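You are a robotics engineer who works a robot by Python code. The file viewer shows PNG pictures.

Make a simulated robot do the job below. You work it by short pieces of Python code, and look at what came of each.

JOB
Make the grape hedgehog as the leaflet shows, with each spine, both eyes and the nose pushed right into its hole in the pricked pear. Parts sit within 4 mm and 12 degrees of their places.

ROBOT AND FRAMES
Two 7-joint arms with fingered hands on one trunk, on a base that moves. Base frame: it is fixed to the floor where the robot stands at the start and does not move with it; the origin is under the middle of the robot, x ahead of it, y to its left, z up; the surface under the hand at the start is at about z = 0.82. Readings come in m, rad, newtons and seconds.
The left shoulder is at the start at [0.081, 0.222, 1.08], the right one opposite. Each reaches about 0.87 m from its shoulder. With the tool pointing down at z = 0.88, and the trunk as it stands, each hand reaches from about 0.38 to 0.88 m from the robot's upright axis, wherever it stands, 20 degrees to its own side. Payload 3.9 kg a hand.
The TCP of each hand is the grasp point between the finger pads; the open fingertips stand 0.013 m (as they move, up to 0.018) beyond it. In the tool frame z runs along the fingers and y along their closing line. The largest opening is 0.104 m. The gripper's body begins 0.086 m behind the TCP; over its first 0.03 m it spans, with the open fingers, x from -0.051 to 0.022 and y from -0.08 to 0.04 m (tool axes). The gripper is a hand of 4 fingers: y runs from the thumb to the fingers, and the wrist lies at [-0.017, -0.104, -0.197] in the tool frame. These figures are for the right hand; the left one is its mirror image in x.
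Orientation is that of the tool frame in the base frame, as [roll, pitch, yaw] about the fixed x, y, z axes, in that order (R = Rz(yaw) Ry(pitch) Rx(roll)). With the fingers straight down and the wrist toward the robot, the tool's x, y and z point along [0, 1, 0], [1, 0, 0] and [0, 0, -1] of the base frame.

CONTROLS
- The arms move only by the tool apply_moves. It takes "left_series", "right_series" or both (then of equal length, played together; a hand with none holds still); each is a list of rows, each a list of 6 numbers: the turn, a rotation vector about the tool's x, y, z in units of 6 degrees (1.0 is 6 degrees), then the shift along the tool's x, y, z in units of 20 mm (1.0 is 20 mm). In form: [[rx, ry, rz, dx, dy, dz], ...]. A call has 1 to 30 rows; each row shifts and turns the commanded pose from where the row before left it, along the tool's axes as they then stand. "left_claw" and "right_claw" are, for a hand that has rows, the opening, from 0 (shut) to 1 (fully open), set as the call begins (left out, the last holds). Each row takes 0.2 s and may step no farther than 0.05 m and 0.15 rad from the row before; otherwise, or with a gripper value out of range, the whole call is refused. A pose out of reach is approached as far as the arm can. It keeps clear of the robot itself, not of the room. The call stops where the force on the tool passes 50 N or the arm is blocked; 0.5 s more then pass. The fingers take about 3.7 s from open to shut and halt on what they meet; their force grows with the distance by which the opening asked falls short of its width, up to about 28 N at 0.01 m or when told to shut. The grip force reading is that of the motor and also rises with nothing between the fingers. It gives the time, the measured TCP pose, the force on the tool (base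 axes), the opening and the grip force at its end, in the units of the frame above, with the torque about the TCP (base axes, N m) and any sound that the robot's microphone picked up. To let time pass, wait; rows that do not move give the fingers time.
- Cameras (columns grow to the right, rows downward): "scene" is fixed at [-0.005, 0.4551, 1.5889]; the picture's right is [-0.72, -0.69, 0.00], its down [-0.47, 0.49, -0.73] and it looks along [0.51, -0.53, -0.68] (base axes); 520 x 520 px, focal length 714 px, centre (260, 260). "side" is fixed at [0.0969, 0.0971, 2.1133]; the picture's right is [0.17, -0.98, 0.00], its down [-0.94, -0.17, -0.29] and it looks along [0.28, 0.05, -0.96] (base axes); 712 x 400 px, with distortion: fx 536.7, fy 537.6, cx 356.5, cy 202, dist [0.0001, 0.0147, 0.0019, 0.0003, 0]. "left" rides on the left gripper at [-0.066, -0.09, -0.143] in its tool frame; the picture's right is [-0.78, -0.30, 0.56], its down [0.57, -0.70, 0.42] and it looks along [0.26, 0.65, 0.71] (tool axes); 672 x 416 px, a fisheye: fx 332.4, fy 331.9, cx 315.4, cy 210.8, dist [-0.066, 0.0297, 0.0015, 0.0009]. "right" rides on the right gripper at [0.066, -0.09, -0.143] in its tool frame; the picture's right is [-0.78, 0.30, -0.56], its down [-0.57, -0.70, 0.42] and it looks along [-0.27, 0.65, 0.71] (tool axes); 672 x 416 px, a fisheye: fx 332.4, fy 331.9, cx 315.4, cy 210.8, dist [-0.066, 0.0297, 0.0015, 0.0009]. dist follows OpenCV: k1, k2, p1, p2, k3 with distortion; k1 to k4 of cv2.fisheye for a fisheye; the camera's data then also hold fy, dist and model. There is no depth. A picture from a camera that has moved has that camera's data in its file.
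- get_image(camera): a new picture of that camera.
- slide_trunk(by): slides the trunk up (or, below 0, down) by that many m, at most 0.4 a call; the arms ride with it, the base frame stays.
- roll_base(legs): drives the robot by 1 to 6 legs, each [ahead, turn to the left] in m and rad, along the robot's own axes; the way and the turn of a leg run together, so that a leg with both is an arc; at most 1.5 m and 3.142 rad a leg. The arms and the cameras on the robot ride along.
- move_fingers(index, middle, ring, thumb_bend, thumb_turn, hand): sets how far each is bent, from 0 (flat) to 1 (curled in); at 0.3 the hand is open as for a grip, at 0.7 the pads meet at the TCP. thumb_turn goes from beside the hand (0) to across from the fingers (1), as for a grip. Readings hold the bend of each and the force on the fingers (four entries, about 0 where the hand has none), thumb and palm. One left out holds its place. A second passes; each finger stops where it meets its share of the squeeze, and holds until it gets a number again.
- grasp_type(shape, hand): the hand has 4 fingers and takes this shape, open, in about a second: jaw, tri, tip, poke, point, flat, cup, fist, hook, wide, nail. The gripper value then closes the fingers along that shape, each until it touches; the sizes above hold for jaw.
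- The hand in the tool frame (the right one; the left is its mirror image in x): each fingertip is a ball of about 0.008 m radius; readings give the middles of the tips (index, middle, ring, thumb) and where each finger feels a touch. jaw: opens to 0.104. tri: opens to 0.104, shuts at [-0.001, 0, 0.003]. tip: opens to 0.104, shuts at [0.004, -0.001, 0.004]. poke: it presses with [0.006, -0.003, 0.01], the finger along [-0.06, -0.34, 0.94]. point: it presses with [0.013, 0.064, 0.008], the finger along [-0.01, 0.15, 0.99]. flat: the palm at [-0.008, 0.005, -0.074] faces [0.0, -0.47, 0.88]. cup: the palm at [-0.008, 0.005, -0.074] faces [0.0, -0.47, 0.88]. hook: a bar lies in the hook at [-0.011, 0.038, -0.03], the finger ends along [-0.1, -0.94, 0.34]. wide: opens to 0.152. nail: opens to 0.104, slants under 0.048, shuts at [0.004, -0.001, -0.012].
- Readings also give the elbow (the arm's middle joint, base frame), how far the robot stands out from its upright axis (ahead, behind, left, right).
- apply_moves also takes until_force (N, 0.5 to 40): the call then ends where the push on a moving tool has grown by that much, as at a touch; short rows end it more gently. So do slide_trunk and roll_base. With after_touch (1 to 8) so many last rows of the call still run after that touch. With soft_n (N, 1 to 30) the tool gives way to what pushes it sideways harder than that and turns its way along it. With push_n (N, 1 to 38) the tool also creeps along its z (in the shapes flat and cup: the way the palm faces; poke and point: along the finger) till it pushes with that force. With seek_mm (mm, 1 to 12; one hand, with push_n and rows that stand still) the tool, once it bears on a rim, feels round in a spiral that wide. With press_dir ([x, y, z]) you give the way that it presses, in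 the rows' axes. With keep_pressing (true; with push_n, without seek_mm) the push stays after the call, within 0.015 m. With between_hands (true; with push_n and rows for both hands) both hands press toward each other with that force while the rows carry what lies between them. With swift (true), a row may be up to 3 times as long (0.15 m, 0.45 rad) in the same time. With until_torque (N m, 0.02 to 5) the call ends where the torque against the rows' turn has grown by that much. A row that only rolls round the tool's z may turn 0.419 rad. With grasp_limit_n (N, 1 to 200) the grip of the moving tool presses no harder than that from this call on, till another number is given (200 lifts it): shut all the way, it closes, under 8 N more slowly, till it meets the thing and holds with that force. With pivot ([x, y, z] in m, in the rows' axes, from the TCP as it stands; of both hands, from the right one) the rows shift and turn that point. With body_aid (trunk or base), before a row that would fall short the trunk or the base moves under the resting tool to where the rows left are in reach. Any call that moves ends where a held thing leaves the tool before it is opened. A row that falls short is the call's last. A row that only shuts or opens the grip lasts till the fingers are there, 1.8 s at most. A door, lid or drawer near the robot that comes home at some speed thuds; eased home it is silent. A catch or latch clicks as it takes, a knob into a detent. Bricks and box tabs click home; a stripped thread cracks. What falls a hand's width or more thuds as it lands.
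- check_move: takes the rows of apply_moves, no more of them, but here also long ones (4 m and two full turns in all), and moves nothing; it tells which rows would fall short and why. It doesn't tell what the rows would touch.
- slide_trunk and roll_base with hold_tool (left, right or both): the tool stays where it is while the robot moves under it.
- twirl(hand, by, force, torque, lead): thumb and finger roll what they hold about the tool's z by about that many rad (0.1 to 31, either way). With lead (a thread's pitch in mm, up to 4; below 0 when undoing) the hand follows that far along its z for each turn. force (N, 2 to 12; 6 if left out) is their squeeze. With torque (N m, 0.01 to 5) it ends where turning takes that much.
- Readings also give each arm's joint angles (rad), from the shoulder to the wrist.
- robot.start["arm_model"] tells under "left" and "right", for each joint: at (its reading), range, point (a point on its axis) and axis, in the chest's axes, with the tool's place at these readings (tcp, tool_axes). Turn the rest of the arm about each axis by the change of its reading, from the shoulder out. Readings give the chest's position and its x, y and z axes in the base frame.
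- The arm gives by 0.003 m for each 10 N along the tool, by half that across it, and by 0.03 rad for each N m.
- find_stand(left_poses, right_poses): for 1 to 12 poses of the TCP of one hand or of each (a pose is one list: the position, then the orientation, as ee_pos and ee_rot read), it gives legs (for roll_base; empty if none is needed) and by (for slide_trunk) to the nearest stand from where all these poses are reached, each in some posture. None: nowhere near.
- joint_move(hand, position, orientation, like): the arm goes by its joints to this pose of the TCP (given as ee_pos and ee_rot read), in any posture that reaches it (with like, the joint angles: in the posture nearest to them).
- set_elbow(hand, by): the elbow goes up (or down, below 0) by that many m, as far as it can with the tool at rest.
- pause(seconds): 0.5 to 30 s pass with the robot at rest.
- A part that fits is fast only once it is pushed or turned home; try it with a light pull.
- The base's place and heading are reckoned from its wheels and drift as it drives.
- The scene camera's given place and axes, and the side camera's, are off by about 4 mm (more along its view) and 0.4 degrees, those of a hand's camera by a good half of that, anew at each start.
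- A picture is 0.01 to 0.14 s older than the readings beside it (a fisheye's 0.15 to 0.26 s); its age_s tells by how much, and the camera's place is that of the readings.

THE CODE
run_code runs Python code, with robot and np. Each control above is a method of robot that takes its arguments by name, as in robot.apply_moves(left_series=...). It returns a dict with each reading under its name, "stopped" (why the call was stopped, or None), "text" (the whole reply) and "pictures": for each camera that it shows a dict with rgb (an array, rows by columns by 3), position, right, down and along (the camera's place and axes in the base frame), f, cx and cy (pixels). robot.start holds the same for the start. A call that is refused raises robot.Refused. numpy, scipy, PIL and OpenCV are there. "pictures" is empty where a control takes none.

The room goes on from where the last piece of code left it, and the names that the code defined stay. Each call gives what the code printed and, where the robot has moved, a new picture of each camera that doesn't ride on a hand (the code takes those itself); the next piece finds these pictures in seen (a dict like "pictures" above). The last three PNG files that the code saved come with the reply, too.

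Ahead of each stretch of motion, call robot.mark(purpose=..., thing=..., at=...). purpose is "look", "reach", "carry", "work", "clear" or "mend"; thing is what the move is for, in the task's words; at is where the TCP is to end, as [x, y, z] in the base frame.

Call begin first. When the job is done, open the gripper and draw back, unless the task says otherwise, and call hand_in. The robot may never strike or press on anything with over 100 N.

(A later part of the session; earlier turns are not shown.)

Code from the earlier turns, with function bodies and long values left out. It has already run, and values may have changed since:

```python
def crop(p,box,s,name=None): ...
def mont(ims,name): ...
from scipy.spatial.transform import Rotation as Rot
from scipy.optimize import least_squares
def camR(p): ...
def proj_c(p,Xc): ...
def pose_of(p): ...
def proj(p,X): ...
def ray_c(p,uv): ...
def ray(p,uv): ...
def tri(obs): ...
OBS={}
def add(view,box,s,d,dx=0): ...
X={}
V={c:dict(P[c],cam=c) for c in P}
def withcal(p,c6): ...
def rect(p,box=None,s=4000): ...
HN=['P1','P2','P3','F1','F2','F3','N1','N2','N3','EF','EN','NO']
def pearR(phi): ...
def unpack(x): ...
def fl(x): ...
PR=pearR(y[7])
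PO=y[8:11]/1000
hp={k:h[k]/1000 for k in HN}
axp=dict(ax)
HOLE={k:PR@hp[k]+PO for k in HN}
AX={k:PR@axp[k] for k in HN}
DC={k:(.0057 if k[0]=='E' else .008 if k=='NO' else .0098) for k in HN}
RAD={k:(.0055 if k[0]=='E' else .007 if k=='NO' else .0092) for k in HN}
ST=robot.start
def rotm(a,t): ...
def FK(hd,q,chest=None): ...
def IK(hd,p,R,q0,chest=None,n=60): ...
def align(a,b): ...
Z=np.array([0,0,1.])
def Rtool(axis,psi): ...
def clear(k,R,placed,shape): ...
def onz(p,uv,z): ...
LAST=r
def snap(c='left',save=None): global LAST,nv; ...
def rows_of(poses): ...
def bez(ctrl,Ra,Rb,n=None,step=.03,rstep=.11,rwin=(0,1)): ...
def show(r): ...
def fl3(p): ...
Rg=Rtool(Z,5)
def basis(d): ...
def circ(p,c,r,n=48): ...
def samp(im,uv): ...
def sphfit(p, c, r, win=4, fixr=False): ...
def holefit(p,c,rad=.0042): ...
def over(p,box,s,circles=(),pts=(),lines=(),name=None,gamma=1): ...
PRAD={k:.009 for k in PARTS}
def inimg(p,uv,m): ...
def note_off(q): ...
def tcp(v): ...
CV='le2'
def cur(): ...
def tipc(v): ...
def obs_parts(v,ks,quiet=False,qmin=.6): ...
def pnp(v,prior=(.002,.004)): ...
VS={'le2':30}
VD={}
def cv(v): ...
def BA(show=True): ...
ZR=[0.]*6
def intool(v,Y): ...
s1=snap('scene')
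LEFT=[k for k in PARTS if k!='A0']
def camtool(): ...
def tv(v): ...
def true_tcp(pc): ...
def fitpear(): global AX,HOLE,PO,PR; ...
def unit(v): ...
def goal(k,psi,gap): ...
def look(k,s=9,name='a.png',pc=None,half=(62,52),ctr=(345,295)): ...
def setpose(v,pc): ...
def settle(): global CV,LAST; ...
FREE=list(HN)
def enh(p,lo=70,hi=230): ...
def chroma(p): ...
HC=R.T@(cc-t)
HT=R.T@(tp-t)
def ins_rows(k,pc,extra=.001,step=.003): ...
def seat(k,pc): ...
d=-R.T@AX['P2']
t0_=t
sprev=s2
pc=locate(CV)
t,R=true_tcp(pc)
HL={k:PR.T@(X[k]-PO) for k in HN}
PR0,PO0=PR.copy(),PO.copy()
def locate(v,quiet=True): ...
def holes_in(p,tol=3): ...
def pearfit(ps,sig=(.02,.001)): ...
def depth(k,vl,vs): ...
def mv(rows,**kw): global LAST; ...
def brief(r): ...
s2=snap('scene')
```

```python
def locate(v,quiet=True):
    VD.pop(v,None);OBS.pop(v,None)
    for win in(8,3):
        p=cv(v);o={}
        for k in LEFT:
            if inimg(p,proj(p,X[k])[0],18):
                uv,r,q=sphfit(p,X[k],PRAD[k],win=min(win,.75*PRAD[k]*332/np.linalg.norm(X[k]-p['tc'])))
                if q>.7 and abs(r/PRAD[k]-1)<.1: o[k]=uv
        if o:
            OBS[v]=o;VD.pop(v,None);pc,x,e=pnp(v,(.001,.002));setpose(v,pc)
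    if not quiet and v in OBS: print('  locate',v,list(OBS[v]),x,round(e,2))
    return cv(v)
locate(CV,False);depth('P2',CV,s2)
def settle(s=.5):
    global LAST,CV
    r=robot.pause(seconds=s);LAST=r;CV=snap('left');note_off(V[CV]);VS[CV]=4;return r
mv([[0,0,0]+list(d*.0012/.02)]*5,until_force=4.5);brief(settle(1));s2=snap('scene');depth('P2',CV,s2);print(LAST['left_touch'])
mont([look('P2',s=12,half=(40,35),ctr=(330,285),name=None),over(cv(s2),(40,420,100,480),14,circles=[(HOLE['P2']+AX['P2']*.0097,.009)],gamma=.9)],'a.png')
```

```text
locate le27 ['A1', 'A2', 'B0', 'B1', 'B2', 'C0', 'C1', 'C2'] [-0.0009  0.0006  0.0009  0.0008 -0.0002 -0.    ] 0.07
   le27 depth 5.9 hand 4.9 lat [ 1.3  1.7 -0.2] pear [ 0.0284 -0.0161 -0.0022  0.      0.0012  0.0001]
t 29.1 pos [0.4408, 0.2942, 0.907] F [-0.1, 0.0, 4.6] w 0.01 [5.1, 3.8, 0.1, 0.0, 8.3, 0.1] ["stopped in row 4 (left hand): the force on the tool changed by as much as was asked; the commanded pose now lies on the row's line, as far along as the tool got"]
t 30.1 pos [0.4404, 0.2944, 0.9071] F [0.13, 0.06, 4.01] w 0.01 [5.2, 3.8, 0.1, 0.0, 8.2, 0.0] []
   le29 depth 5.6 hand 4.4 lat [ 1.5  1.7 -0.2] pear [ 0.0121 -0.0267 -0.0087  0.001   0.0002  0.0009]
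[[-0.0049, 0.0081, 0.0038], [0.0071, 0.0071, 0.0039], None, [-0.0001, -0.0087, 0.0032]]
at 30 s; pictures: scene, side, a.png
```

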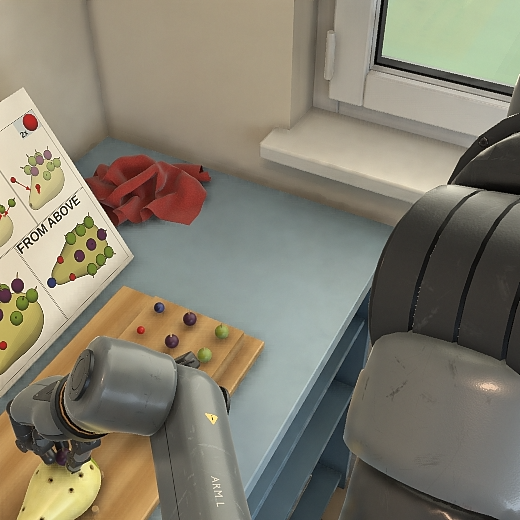

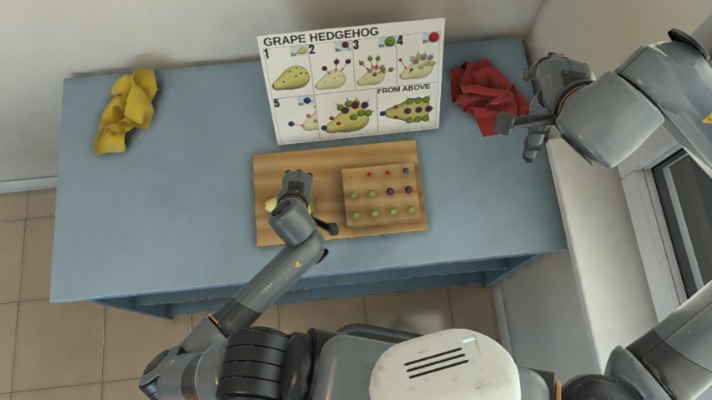

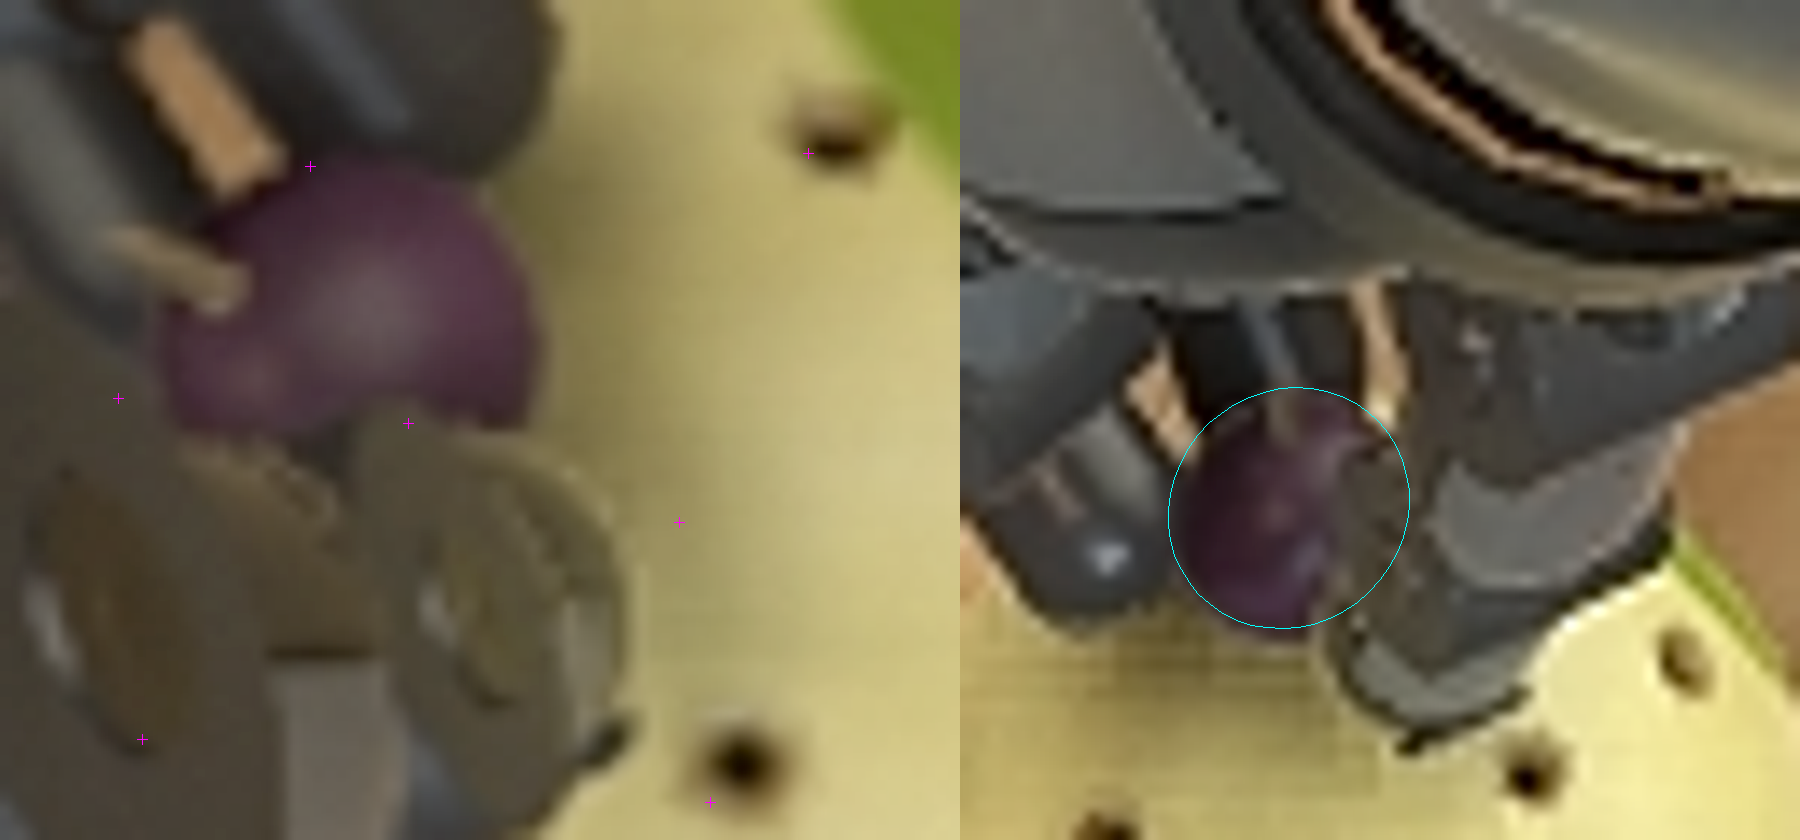

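```python
for v in['sc12','sc18','sc26','sc28',s2]:
    p=cv(v);print(v,[(k,(sphfit(p,X[k],PRAD[k],win=2.5)[0]-proj(p,X[k])[0]).round(2)) for k in['A2','A3','B2','B3','C3']],[(holefit(p,X[k])[0]-proj(p,X[k])[0]).round(2) for k in['P1','N1','N2','N3']])
sd=snap('side');p=cv(sd);print([(k,(sphfit(p,X[k],PRAD[k],win=2)[0]-proj(p,X[k])[0]).round(2)) for k in LEFT])
for v in['le11','le14','le17','le20','le23','le25','le27','le29']:
    VD.pop(v,None);pc,x,e=pnp(v,(.02,.04));setpose(v,pc);print(v,x,round(e,3),true_tcp(pc)[0],[(holefit(pc,X[k],.006)[0]-proj(pc,X[k])[0]).round(1) for k in['N1','N2','N3']])
crop(V[CV],(0,0,672,416),2,'b.png')
```

```text
sc12 [('A2', array([ 1.83, -1.1 ])), ('A3', array([-0.03,  0.04])), ('B2', array([-1.26, -1.03])), ('B3', array([-0.05,  0.06])), ('C3', array([ 0.  , -0.12]))] [array([0.  , 0.09]), array([-0.05, -0.03]), array([ 0.05, -0.01]), array([0.09, 0.06])]
sc18 [('A2', array([0.01, 0.08])), ('A3', array([-0.03,  0.05])), ('B2', array([-0.02,  0.14])), ('B3', array([-0.05,  0.11])), ('C3', array([-0.04, -0.09]))] [array([0.35, 0.63]), array([0.08, 0.41]), array([-0.08,  0.11]), array([-0.  ,  0.15])]
sc26 [('A2', array([-0.  ,  0.07])), ('A3', array([-0.02,  0.07])), ('B2', array([-0.02,  0.15])), ('B3', array([-0.06,  0.12])), ('C3', array([-0.02, -0.08]))] [array([0.39, 0.49]), array([0.1 , 0.37]), array([0.02, 0.19]), array([0.17, 0.2 ])]
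sc28 [('A2', array([-0.  ,  0.09])), ('A3', array([-0.03,  0.04])), ('B2', array([-0.01,  0.13])), ('B3', array([-0.05,  0.13])), ('C3', array([-0.  , -0.13]))] [array([0.54, 0.45]), array([0.24, 0.25]), array([0.2 , 0.23]), array([0.19, 0.16])]
sc30 [('A2', array([-0.  ,  0.08])), ('A3', array([-0.03,  0.04])), ('B2', array([-0.01,  0.13])), ('B3', array([-0.06,  0.13])), ('C3', array([-0.03, -0.07]))] [array([ 0.25, -0.15]), array([-0.05, -0.21]), array([-0.06, -0.35]), array([ 0.06, -0.14])]
[('A1', array([-0.06,  0.2 ])), ('A2', array([-0.01,  0.18])), ('A3', array([0.07, 0.06])), ('B0', array([-0.01, -0.4 ])), ('B1', array([-0.05, -0.28])), ('B2', array([0.03, 0.13])), ('B3', array([0.01, 0.07])), ('C0', array([-0.08, -0.09])), ('C1', array([0.4 , 0.06])), ('C2', array([-0.04, -0.07])), ('C3', array([-0.05, -0.17]))]
le11 [-0.0007  0.0011 -0.0004  0.0006  0.      0.0011] 0.057 [0.4415 0.2906 0.9352] [array([0.1, 0.2]), array([-0.2,  0.1]), array([ 0.1, -0.1])]
le14 [ 0.0009  0.0012  0.0022 -0.0008 -0.0003  0.0005] 0.048 [0.4399 0.2934 0.9105] [array([ 0.7, -0.9]), array([-2.8, -2.6]), array([ 0.5, -1.5])]
le17 [-0.0021  0.002   0.0015  0.0006 -0.0009  0.0007] 0.04 [0.44   0.2937 0.9071] [array([ 2.2, -0.6]), array([-5.2, -3.5]), array([ 1.5, -1. ])]
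le20 [-0.0003  0.0025  0.002  -0.0001 -0.0009  0.0002] 0.045 [0.4402 0.2928 0.9115] [array([ 0.2, -0.9]), array([-0.4, -1.5]), array([ 0.3, -1.1])]
le23 [-0.0015  0.0024 -0.0003 -0.     -0.0007 -0.0008] 0.067 [0.4404 0.292  0.9143] [array([ 0.4, -1.2]), array([-0. , -1.3]), array([ 0.4, -1.6])]
le25 [-0.0016  0.      0.0008 -0.0007 -0.0001 -0.    ] 0.036 [0.4398 0.2936 0.9071] [array([ 2.2, -0.7]), array([-5.9, -3.7]), array([ 1.8, -0.9])]
le27 [-0.0024  0.0018  0.0007  0.0011  0.      0.0001] 0.049 [0.4405 0.2932 0.9056] [array([ 3.6, -1.6]), array([-6.7, -5. ]), array([ 2.8, -1.6])]
le29 [-0.0004  0.0011  0.0013 -0.0005 -0.001   0.0002] 0.025 [0.4409 0.2931 0.9064] [array([ 2.8, -2.3]), array([-5.6, -5.3]), array([ 2.2, -2.5])]
at 30 s; pictures: b.png
```

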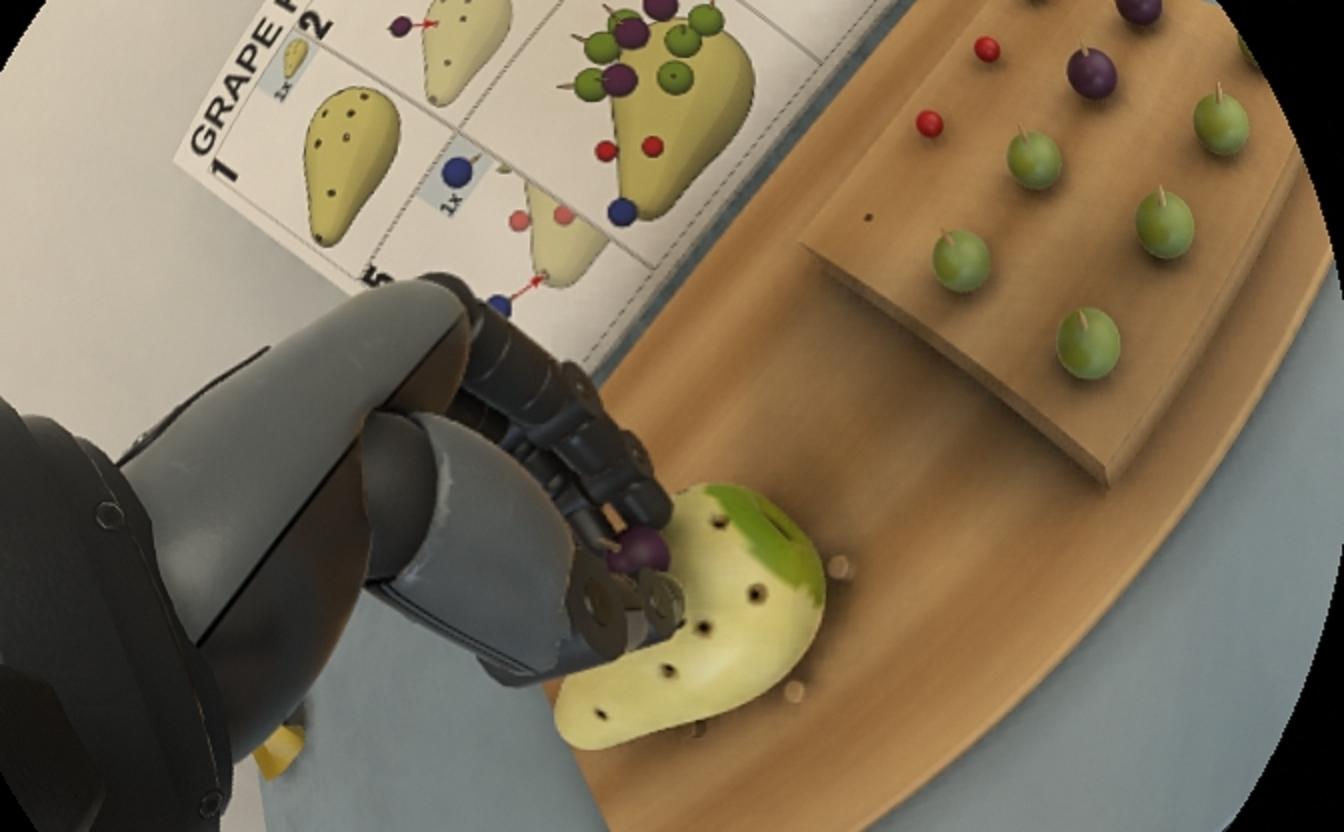

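```python
def setpear(Q,O):
    global PR,PO,HOLE,AX
    PR,PO=Q,O;HOLE={k:PR@hp[k]+PO for k in HN};AX={k:PR@axp[k] for k in HN}
def track(ps,quiet=True):
    for _ in range(2):
        Q,O,x,used=pearfit(ps,(.02,.0015));setpear(Q,O)
    if not quiet: print('  pear',x,used)
setpear(PR0,PO0+[.0015,-.0005,-.002]);track([locate(CV),cv(s2)],False);depth('P2',CV,s2)
for i in range(4):
    mv([[0,0,0]+list(-d*.001/.02)]*2);brief(settle(1.5));s2=snap('scene');track([locate(CV),cv(s2)]);depth('P2',CV,s2)
```

```text
pear [ 0.0021  0.004   0.003   0.0015 -0.0005 -0.0024] [['N1', 'N2', 'N3', 'EN'], ['P1', 'F1', 'N1', 'N3']]
   le29 depth 7.9 hand 6.7 lat [ 0.4  0.5 -0.1] pear [ 0.0076 -0.0333 -0.0033  0.0029 -0.0004 -0.0015]
t 30.7 pos [0.4405, 0.2944, 0.9074] F [-0.5, 0.4, 3.7] w 0.01 [5.1, 3.8, 0.1, 0.0, 8.4, 0.0] []
t 32.2 pos [0.4406, 0.293, 0.9061] F [0.06, 0.43, 3.2] w 0.01 [5.1, 3.8, 0.0, 0.1, 8.3, 0.0] []
   le32 depth 8.4 hand 7.6 lat [ 0.2 -0.3 -0. ] pear [ 0.0034 -0.0043  0.0019  0.0017 -0.0006 -0.0018]
t 32.6 pos [0.4407, 0.293, 0.9066] F [-0.2, -0.6, 1.3] w 0.01 [5.0, 3.7, 0.0, 0.0, 8.3, 0.0] []
t 34.1 pos [0.4392, 0.2935, 0.9072] F [0.03, 0.21, 2.31] w 0.0099 [5.0, 4.1, 0.0, 0.0, 8.5, 0.1] []
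   le34 depth 8.7 hand 7.9 lat [ 0.2 -0.3 -0. ] pear [ 0.0022 -0.      0.002   0.0015 -0.0006 -0.0014]
t 34.9 pos [0.4405, 0.2923, 0.9103] F [0.1, 0.6, -0.5] w 0.0108 [4.4, 2.6, 0.0, 0.1, 5.8, 0.1] []
t 36.4 pos [0.4405, 0.2923, 0.9106] F [-0.08, 0.05, 0.05] w 0.0102 [4.4, 2.8, 0.0, 0.1, 6.4, 0.1] []
   le36 depth 9.6 hand 9.0 lat [ 0.1 -0.8 -0. ] pear [-0.0051  0.0084 -0.0049  0.001  -0.0009 -0.0003]
t 36.9 pos [0.439, 0.2938, 0.9113] F [0.4, -0.4, -0.9] w 0.0102 [4.6, 3.1, 0.0, 0.0, 6.2, 0.0] []
t 38.4 pos [0.439, 0.2937, 0.9113] F [0.23, 0.22, -0.03] w 0.0102 [4.6, 3.0, 0.0, 0.0, 6.2, 0.0] []
   le38 depth 10.2 hand 9.8 lat [ 0.1 -0.5 -0. ] pear [-0.0004  0.0029 -0.0142  0.0009 -0.001   0.0001]
at 38 s; pictures: scene, side
```

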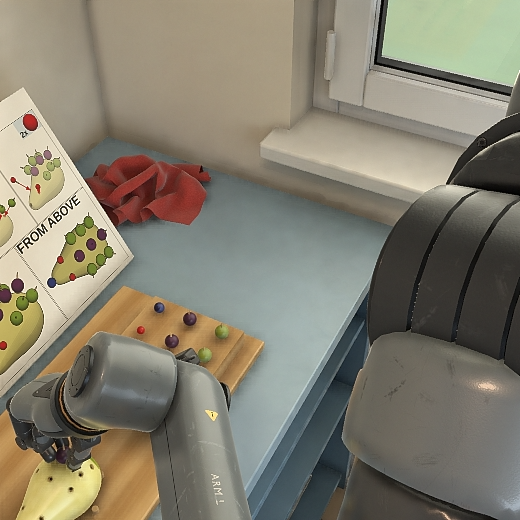

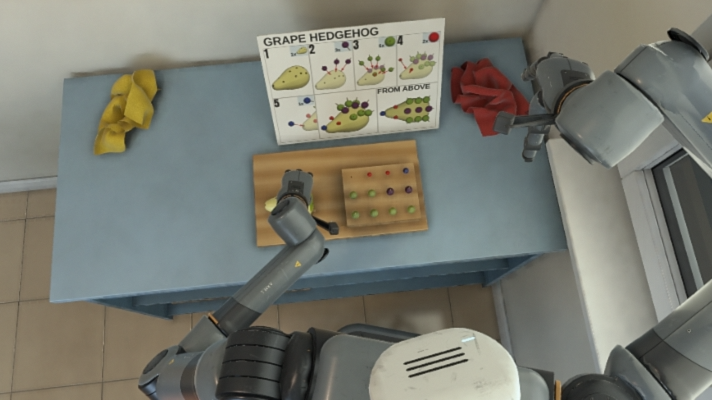

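```python
mv([[0,0,0]+list(-d*.0015/.02)]*2);brief(settle(2));s2=snap('scene');track([locate(CV),cv(s2)]);depth('P2',CV,s2)
mont([look('P2',s=12,half=(40,35),ctr=(330,285),name=None),over(cv(s2),(40,420,100,480),14,circles=[(HOLE['P2']+AX['P2']*.0097,.009)],gamma=.9)],'a.png')
```

```text
t 39.0 pos [0.4399, 0.292, 0.9131] F [1.2, -0.4, -0.2] w 0.0102 [4.4, 2.7, 0.0, 0.0, 6.4, 0.1] []
t 41.0 pos [0.4399, 0.2922, 0.9129] F [-0.15, -0.06, -0.14] w 0.0102 [4.3, 2.9, 0.0, 0.0, 6.3, 0.1] []
   le40 depth 13.1 hand 12.9 lat [-0.3 -0.6  0.1] pear [ 0.0005  0.0003 -0.0157  0.0009 -0.0009  0.0004]
at 41 s; pictures: scene, side, a.png
```

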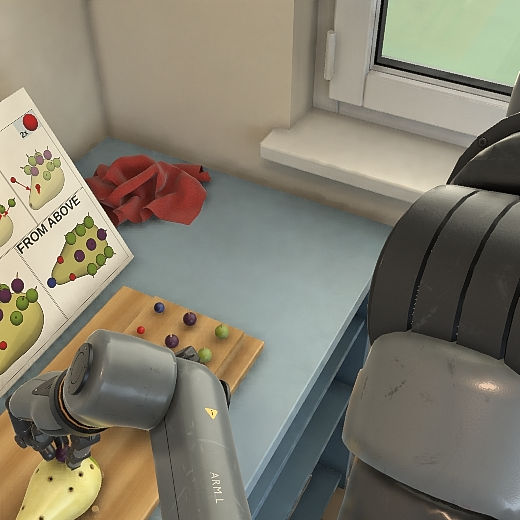

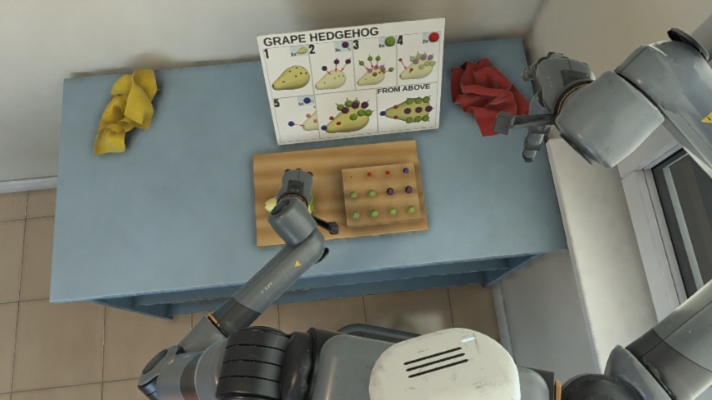

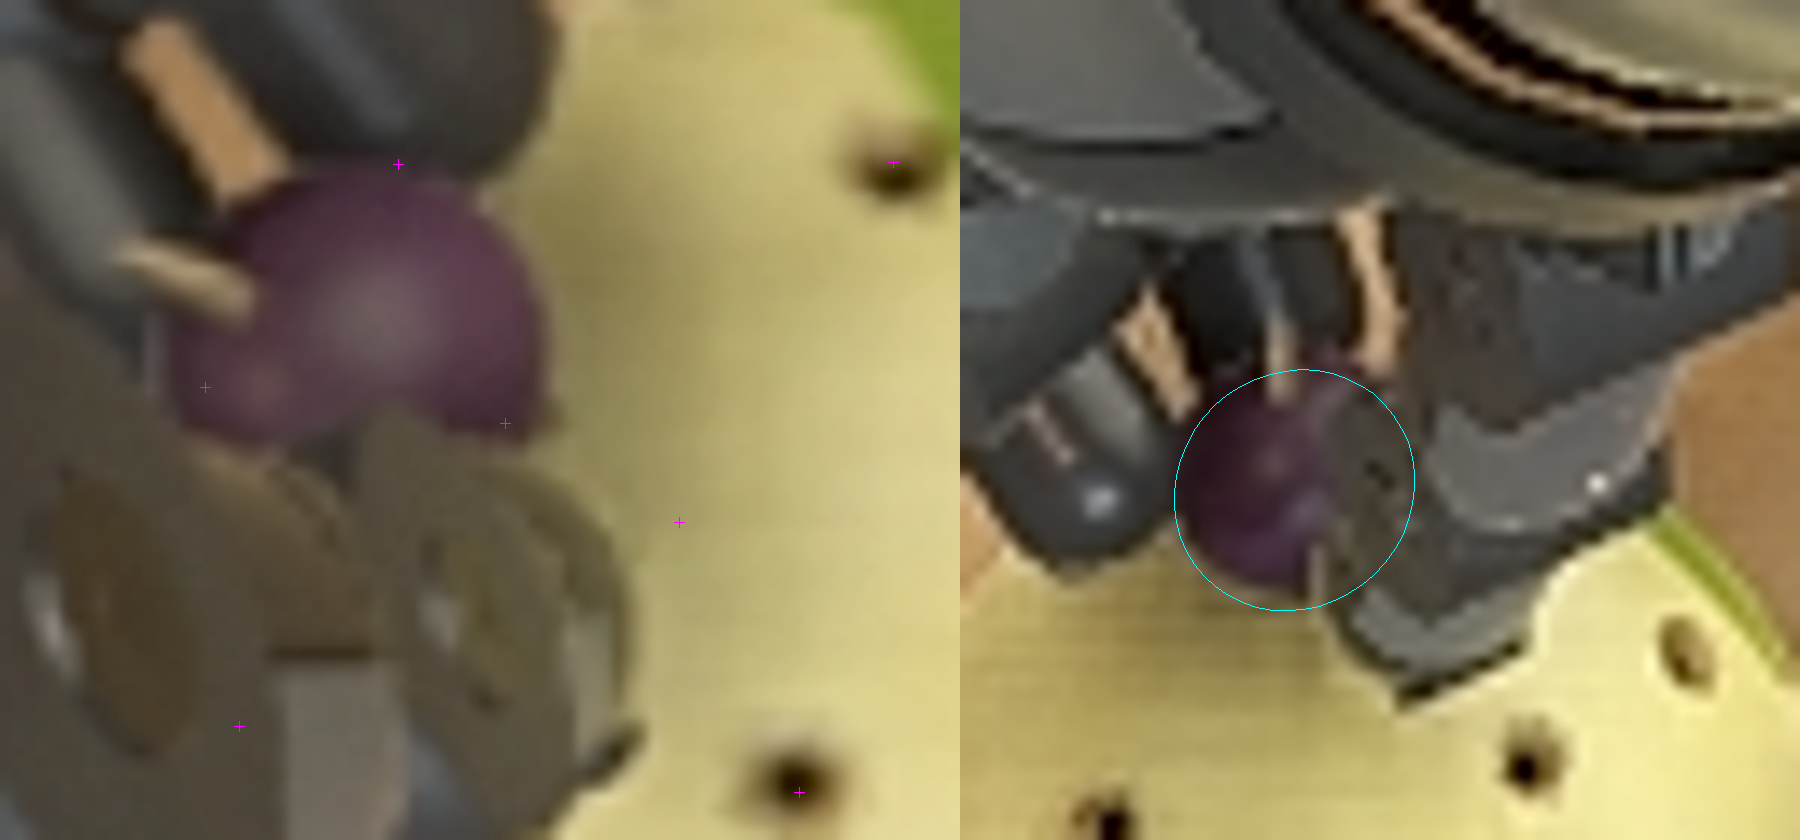

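```python
robot.mark(purpose='work',thing='purple grape spine',at=fl3(goal('P2',5,-.021)[0]))
mv([[0,0,0]+list(-d*s/20) for s in(4,7,6,3)]);settle();pc=locate(CV);s2=snap('scene');track([pc,cv(s2)]);depth('P2',CV,s2)
t,R=true_tcp(pc);ins_rows('P2',pc)
mont([look('P2',s=12,half=(40,35),ctr=(330,285),name=None),over(cv(s2),(40,420,100,480),14,circles=[(t+R@HC,.009)],pts=[t+R@HT],gamma=.9)],'a.png')
```

```text
t 42.3 pos [0.442, 0.2899, 0.9339] F [0.0, -0.5, -0.2] w 0.0102 [4.4, 2.8, 0.0, 0.0, 6.3, 0.0] []
   le42 depth 33.6 hand 33.5 lat [-0.5 -0.7  0.1] pear [-0.0012  0.0047 -0.015   0.0007 -0.001   0.0001]
  lat [-0.0007  0.0005  0.    ] gap 0.0025 travel 0.0247 angle 1.3
at 43 s; pictures: scene, side, a.png
```

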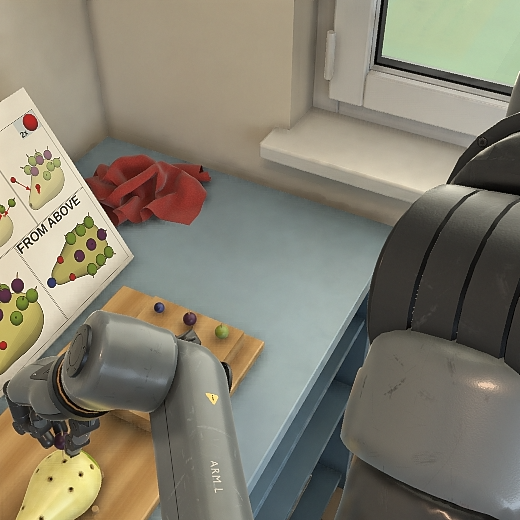

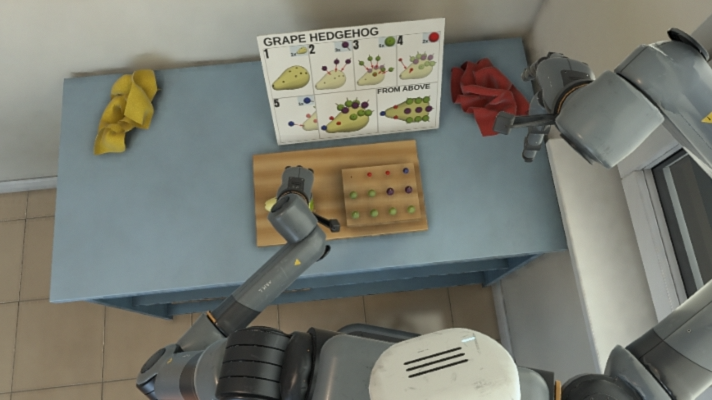

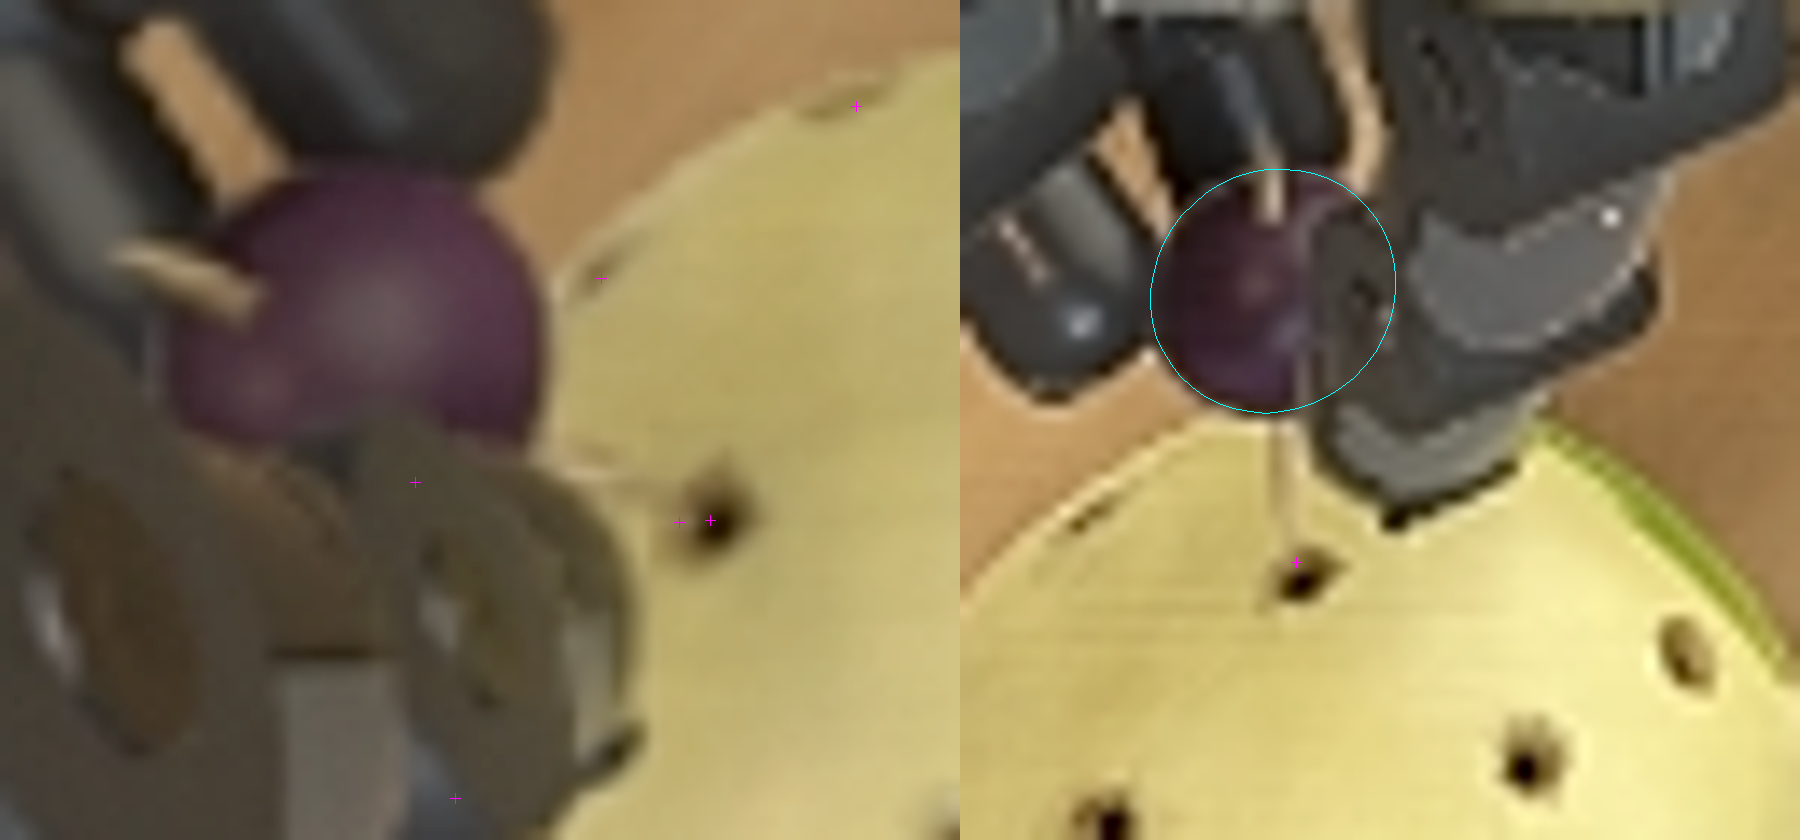

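```python
mv([[0,0,0]+list(d*s/20) for s in(3,4,5,5,5,4,3,2)]+[ZR],until_force=8);brief(settle());pc=locate(CV);s2=snap('scene');setpear(PR,PO+[0,0,-.0015]);track([pc,cv(s2)]);depth('P2',CV,s2)
PLACED=['P2']
```

```text
t 44.7 pos [0.4392, 0.2934, 0.9065] F [-0.3, -0.1, 3.7] w 0.0103 [5.0, 4.4, 0.0, 0.0, 8.6, 0.0] []
t 45.2 pos [0.4391, 0.2935, 0.9062] F [-0.25, 0.27, 4.75] w 0.0104 [5.0, 4.2, 0.0, 0.0, 8.4, 0.0] []
   le44 depth 8.2 hand 7.0 lat [ 0.3 -0.  -0. ] pear [ 0.0006 -0.01   -0.0156  0.0011 -0.0005 -0.0019]
at 45 s; pictures: scene, side
```

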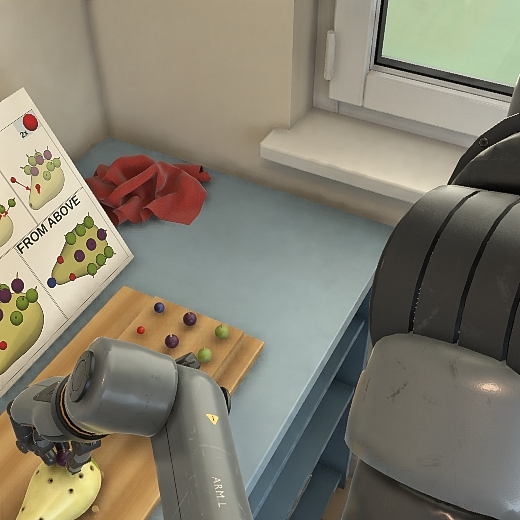

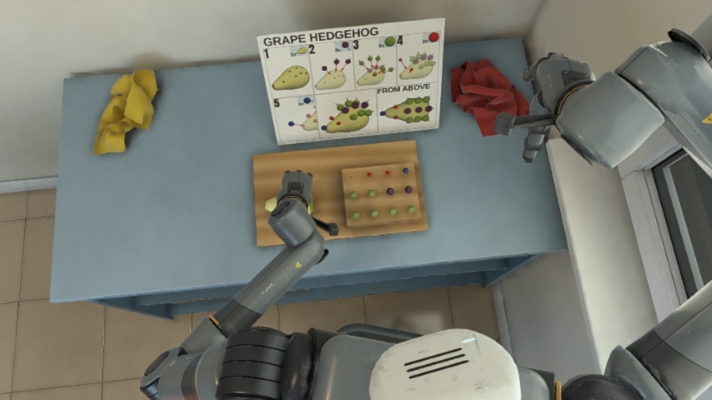

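```python
def release(k,thing,w=.024,back=.032):
    p,R=cur();d=-R.T@AX[k]
    robot.mark(purpose='clear',thing=thing,at=fl3(p+AX[k]*back))
    mv([[0,0,0]+list(-d*.002/.02),ZR,ZR],left_claw=w/.104)
    assert max(LAST['left_finger forces'])<1.0,'still touching'
    mv([[0,0,0]+list(-d*s*back/.02) for s in(.2,.35,.45)])
    fresh()
def fresh():
    global CV
    CV=snap('left');VS[CV]=30
G=np.array([.0008,.0006,.0042])
def hover(part,psi,thing,w=.028,out=None,h=.016):
    global Rg
    p,R=cur();Rg=Rtool(Z,psi);tg=X[part]-Rg@G+Z*h;out=-R[:,2] if out is None else out
    c1=p+out*.02+Z*.02;c2=tg.copy();c2[2]=max(.96,tg[2]+.05)
    rows=rows_of(bez([p,c1,c2,tg+Z*.04,tg],R,Rg,step=.035,rstep=.13,rwin=(0,.85)))
    ck=robot.check_move(left_series=rows)['text'];assert ck.startswith('every row'),ck
    robot.mark(purpose='reach',thing=thing,at=fl3(X[part]-Rg@G))
    mv(rows,left_claw=w/.104);settle();pc=locate(CV,False);t,R=true_tcp(pc);print('  to go',R.T@(X[part]-t)-G)
release('P2','purple grape spine')
hover('B2',10,'purple grape spine')
def pearview(name='b.png',trk=True):
    a=cv(snap('scene'));b=cv(snap('side'))
    if trk: setpear(PR,np.r_[PO[:2],PO0[2]]);track([a,b,cv(CV)],False)
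    cs=[(HOLE[k]+AX[k]*DC[k],RAD[k]) for k in PLACED];pt=[HOLE[k]+AX[k]*.028 for k in PLACED if RAD[k]>.008]
    mont([over(a,(5,415,125,520),8,circles=cs,pts=pt),over(b,(255,175,330,235),12,circles=cs,pts=pt)],name)
pearview()
over(cv(CV),(260,190,400,350),5,circles=[(X['B2'],.009)],name='a.png',gamma=.7)
```

```text
t 46.3 pos [0.4405, 0.2937, 0.9056] F [0.2, -0.24, 0.96] w 0.0214 [0.0, 0.0, 0.1, 0.0, 0.0, 0.1] []
t 47.3 pos [0.4407, 0.2893, 0.9377] F [-0.4, 0.0, -0.8] w 0.023 [0.1, 0.1, 0.1, 0.0, 0.0, 0.0] []
t 50.4 pos [0.5023, 0.0847, 0.8908] F [0.1, -0.5, 0.3] w 0.0265 [0.0, 0.0, 0.1, 0.0, 0.0, 0.0] []
  locate le47 ['A3', 'B0', 'B2', 'B3', 'C1', 'C2', 'C3'] [-0.0004 -0.0005  0.0008 -0.0002 -0.0002  0.0001] 0.07
  to go [0.0009 0.0016 0.015 ]
  pear [-0.0039  0.0027 -0.0255  0.0007 -0.0007 -0.0001] [['P1', 'N1', 'N2', 'N3'], ['P1', 'P3', 'N1', 'N2', 'N3', 'EN'], ['F3']]
at 51 s; pictures: scene, side, b.png, a.png
```

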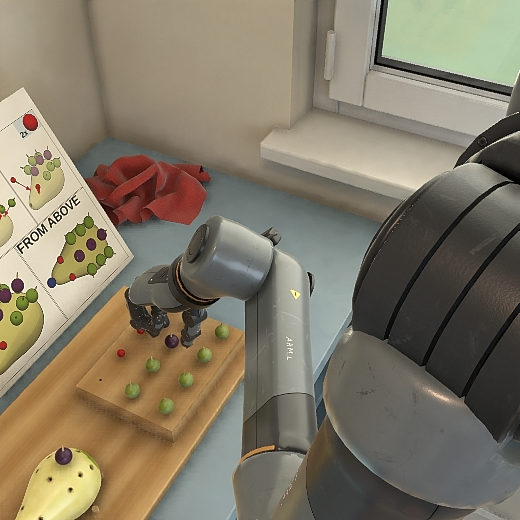

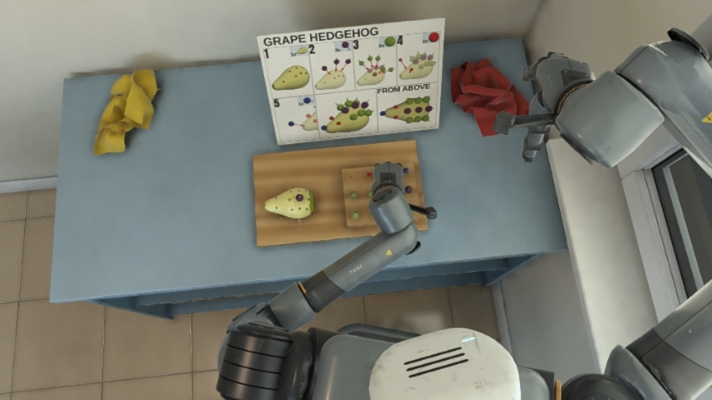

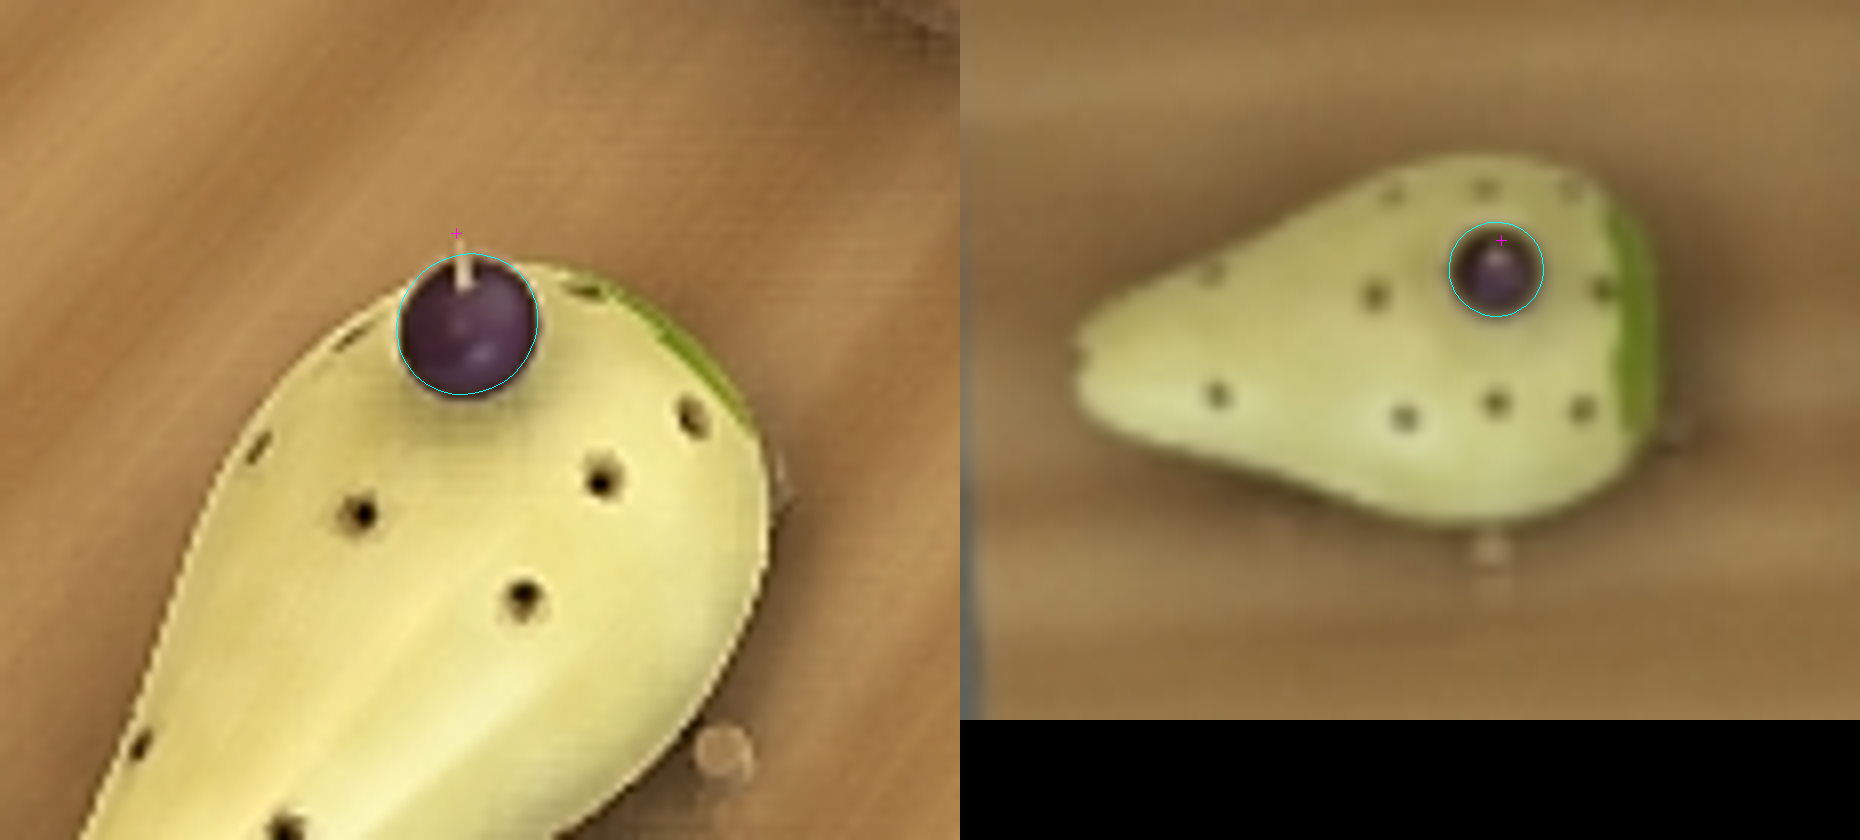

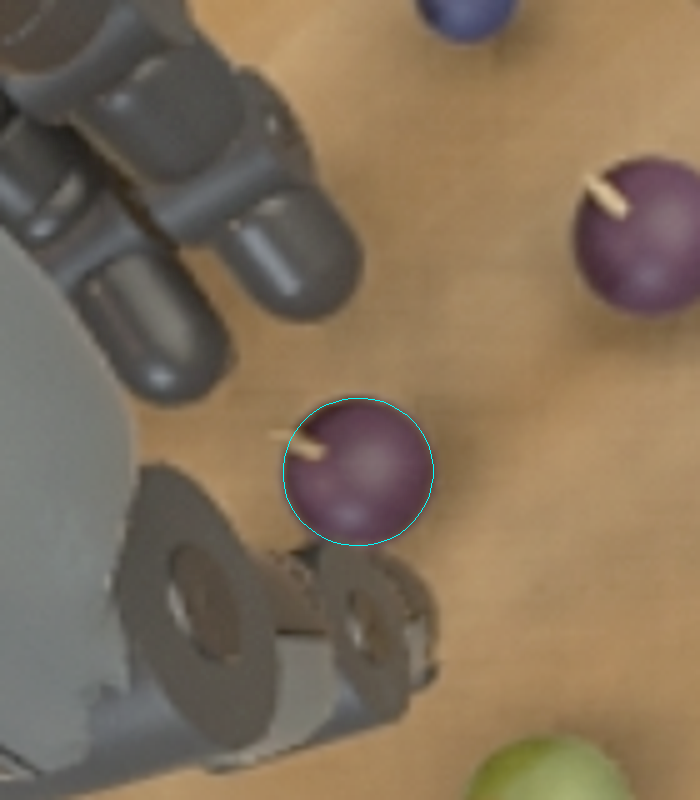

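```python
def grab(part,g=None,lim=8):
    global HC,HT
    g=G if g is None else g
    t,R=true_tcp(cv(CV));e=R.T@(X[part]-t)-g
    mv([[0,0,0]+list(e*np.array(s)/.02) for s in([.7,.7,.4],[.3,.3,.4],[0,0,.2])])
    mv([ZR,ZR],left_claw=0,grasp_limit_n=lim);LEFT.remove(part);settle();pc=locate(CV);t,R=true_tcp(pc)
    c=R.T@(X[part]-t);print('  in tool',c,LAST['left_finger forces'],LAST['left_touch'],LAST['left_fingertips'])
    f=LAST['left_finger forces'];assert f[0]>1 and f[1]>1 and f[4]>2,'grip'
    HC=np.array([.001,.0006,c[2]+.0007]);HT=HC+[0,0,.030]
def carry(k,psi,thing,gap=.006,lift=.028,app=.045):
    p,R=cur();tg,Rb=goal(k,psi,gap)
    ps=[(p+Z*lift*s,R) for s in(0,.12,.33,.63)];p1=p+Z*lift;c2=tg+AX[k]*app*1.3;c2[2]=max(c2[2],.99)
    ps+=bez([p1,np.r_[p1[:2],.99],c2,tg+AX[k]*app,tg],R,Rb,step=.03,rstep=.12,rwin=(.05,.85))
    rows=rows_of(ps);ck=robot.check_move(left_series=rows)['text'];assert ck.startswith('every row'),ck
    print('  rows',len(rows),'path clearance',round(pathclear(ps),4))
    assert pathclear(ps)>.003
    robot.mark(purpose='carry',thing=thing,at=fl3(goal(k,psi,-np.linalg.norm(HT-HC)+DC[k])[0]))
    mv(rows);settle()
def pathclear(ps,held=True):
    m=1
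    for (p,R),(p2,R2) in zip(ps[:-1],ps[1:]):
      for u in(0,.33,.66,1):
        pts=[(np.array(q),.009) for q in np.array(LAST['left_fingertips'])[[0,1,3]]]+([(HT,.001),(HC,.009),((HT+HC)/2,.001)] if held else [])
        for q,r in pts:
            Y=(p+R@q)*(1-u)+(p2+R2@q)*u
            for j in PLACED: m=min(m,np.linalg.norm(Y-HOLE[j]-AX[j]*DC[j])-RAD[j]-r,np.linalg.norm(Y-HOLE[j]-AX[j]*(.028 if RAD[j]>.008 else 0))-.001-r)
            for j in LEFT: m=min(m,np.linalg.norm(Y-X[j])-PRAD[j]-r,np.linalg.norm(Y-X[j]-Z*(.018 if PRAD[j]>.008 else 0))-.001-r)
    return m
def aimview(k,name='a.png'):
    t,R=true_tcp(pc);c=t+R@HC;tp=t+R@HT;top=c-unit(tp-c)*.018;r=RAD[k]-.0002;ims=[]
    pts=[tp,HOLE[k]]+([top,c-unit(tp-c)*.0095] if r>.008 else [])
    ims.append(over(pc,(293,252,368,317),13,circles=[(c,r)],pts=pts,gamma=.8))
    for v,s,hw in((s2,14,28),):
        u=proj(cv(v),(c+tp)/2)[0].astype(int);ims.append(over(cv(v),(u[0]-hw,u[1]-30,u[0]+hw,u[1]+30),s,circles=[(c,r)],pts=pts,gamma=.9))
    mont(ims,name)
def measure(k):
    global pc,s2,HC,HT
    pc=locate(CV,False);s2=snap('scene');t,R=true_tcp(pc);r=RAD[k]-.0002
    print('  hole res',{j:(uv-proj(pc,PR@HL[j]+PO)[0]).round(1).tolist() for j,uv in holes_in(pc,4).items()})
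    a=sphfit(pc,t+R@HC,r,win=3);c=onz(camtool(),a[0],HC[2]);HT=HT+c-HC;HC=c
    b=sphfit(cv(s2),t+R@HC,r+.0001,win=2,fixr=True);cc,e=tri([(pc,a[0]),(cv(s2),b[0])])
    print('  HC',HC,'r',round(a[1],5),round(a[2],2),'stereo',R.T@(cc-t),e,round(b[2],2));ins_rows(k,pc);aimview(k)
grab('B2');carry('P1',10,'purple grape spine');measure('P1')
```

```text
t 51.7 pos [0.504, 0.0865, 0.8745] F [-0.4, 0.1, -0.4] w 0.0265 [0.0, 0.1, 0.0, 0.1, 0.0, 0.1] []
t 53.6 pos [0.5039, 0.0866, 0.8745] F [-0.1, -0.19, 0.18] w 0.0108 [3.4, 1.8, 0.1, 0.0, 4.9, 0.0] []
  in tool [0.0003 0.0005 0.0041] [3.4, 1.6, 0.1, 0.1, 5.0, 0.0] [[-0.004, 0.0079, 0.0047], [0.0069, 0.0073, 0.0041], None, [0.0001, -0.0084, 0.0036]] [[-0.0082, 0.013, 0.0041], [0.0108, 0.0106, 0.0026], [0.0305, -0.0063, -0.0636], [0.0005, -0.0157, 0.0033]]
  rows 25 path clearance 0.0148
t 59.5 pos [0.4302, 0.3348, 0.9317] F [0.2, 0.4, -0.1] w 0.009 [4.2, 1.2, 0.0, 0.0, 5.1, 0.0] []
  locate le51 ['A1', 'A2', 'A3', 'B0', 'B1', 'B3', 'C0', 'C1', 'C2', 'C3'] [-0.0018 -0.0005  0.0002 -0.     -0.0009  0.0007] 0.06
  hole res {'P1': [0.3, 0.1], 'N1': [0.3, -0.1], 'N2': [0.3, -0.1], 'N3': [0.2, -0.0], 'EN': [0.5, -0.1]}
  HC [ 0.001  -0.0005  0.0048] r 0.00901 0.71 stereo [0.0019 0.002  0.0065] [array([-0.9, -2.1]), array([1. , 0.8])] 0.54
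  lat [ 0.0017  0.0009 -0.    ] gap 0.0062 travel 0.0274 angle 0.2
at 60 s; pictures: scene, side, a.png
```

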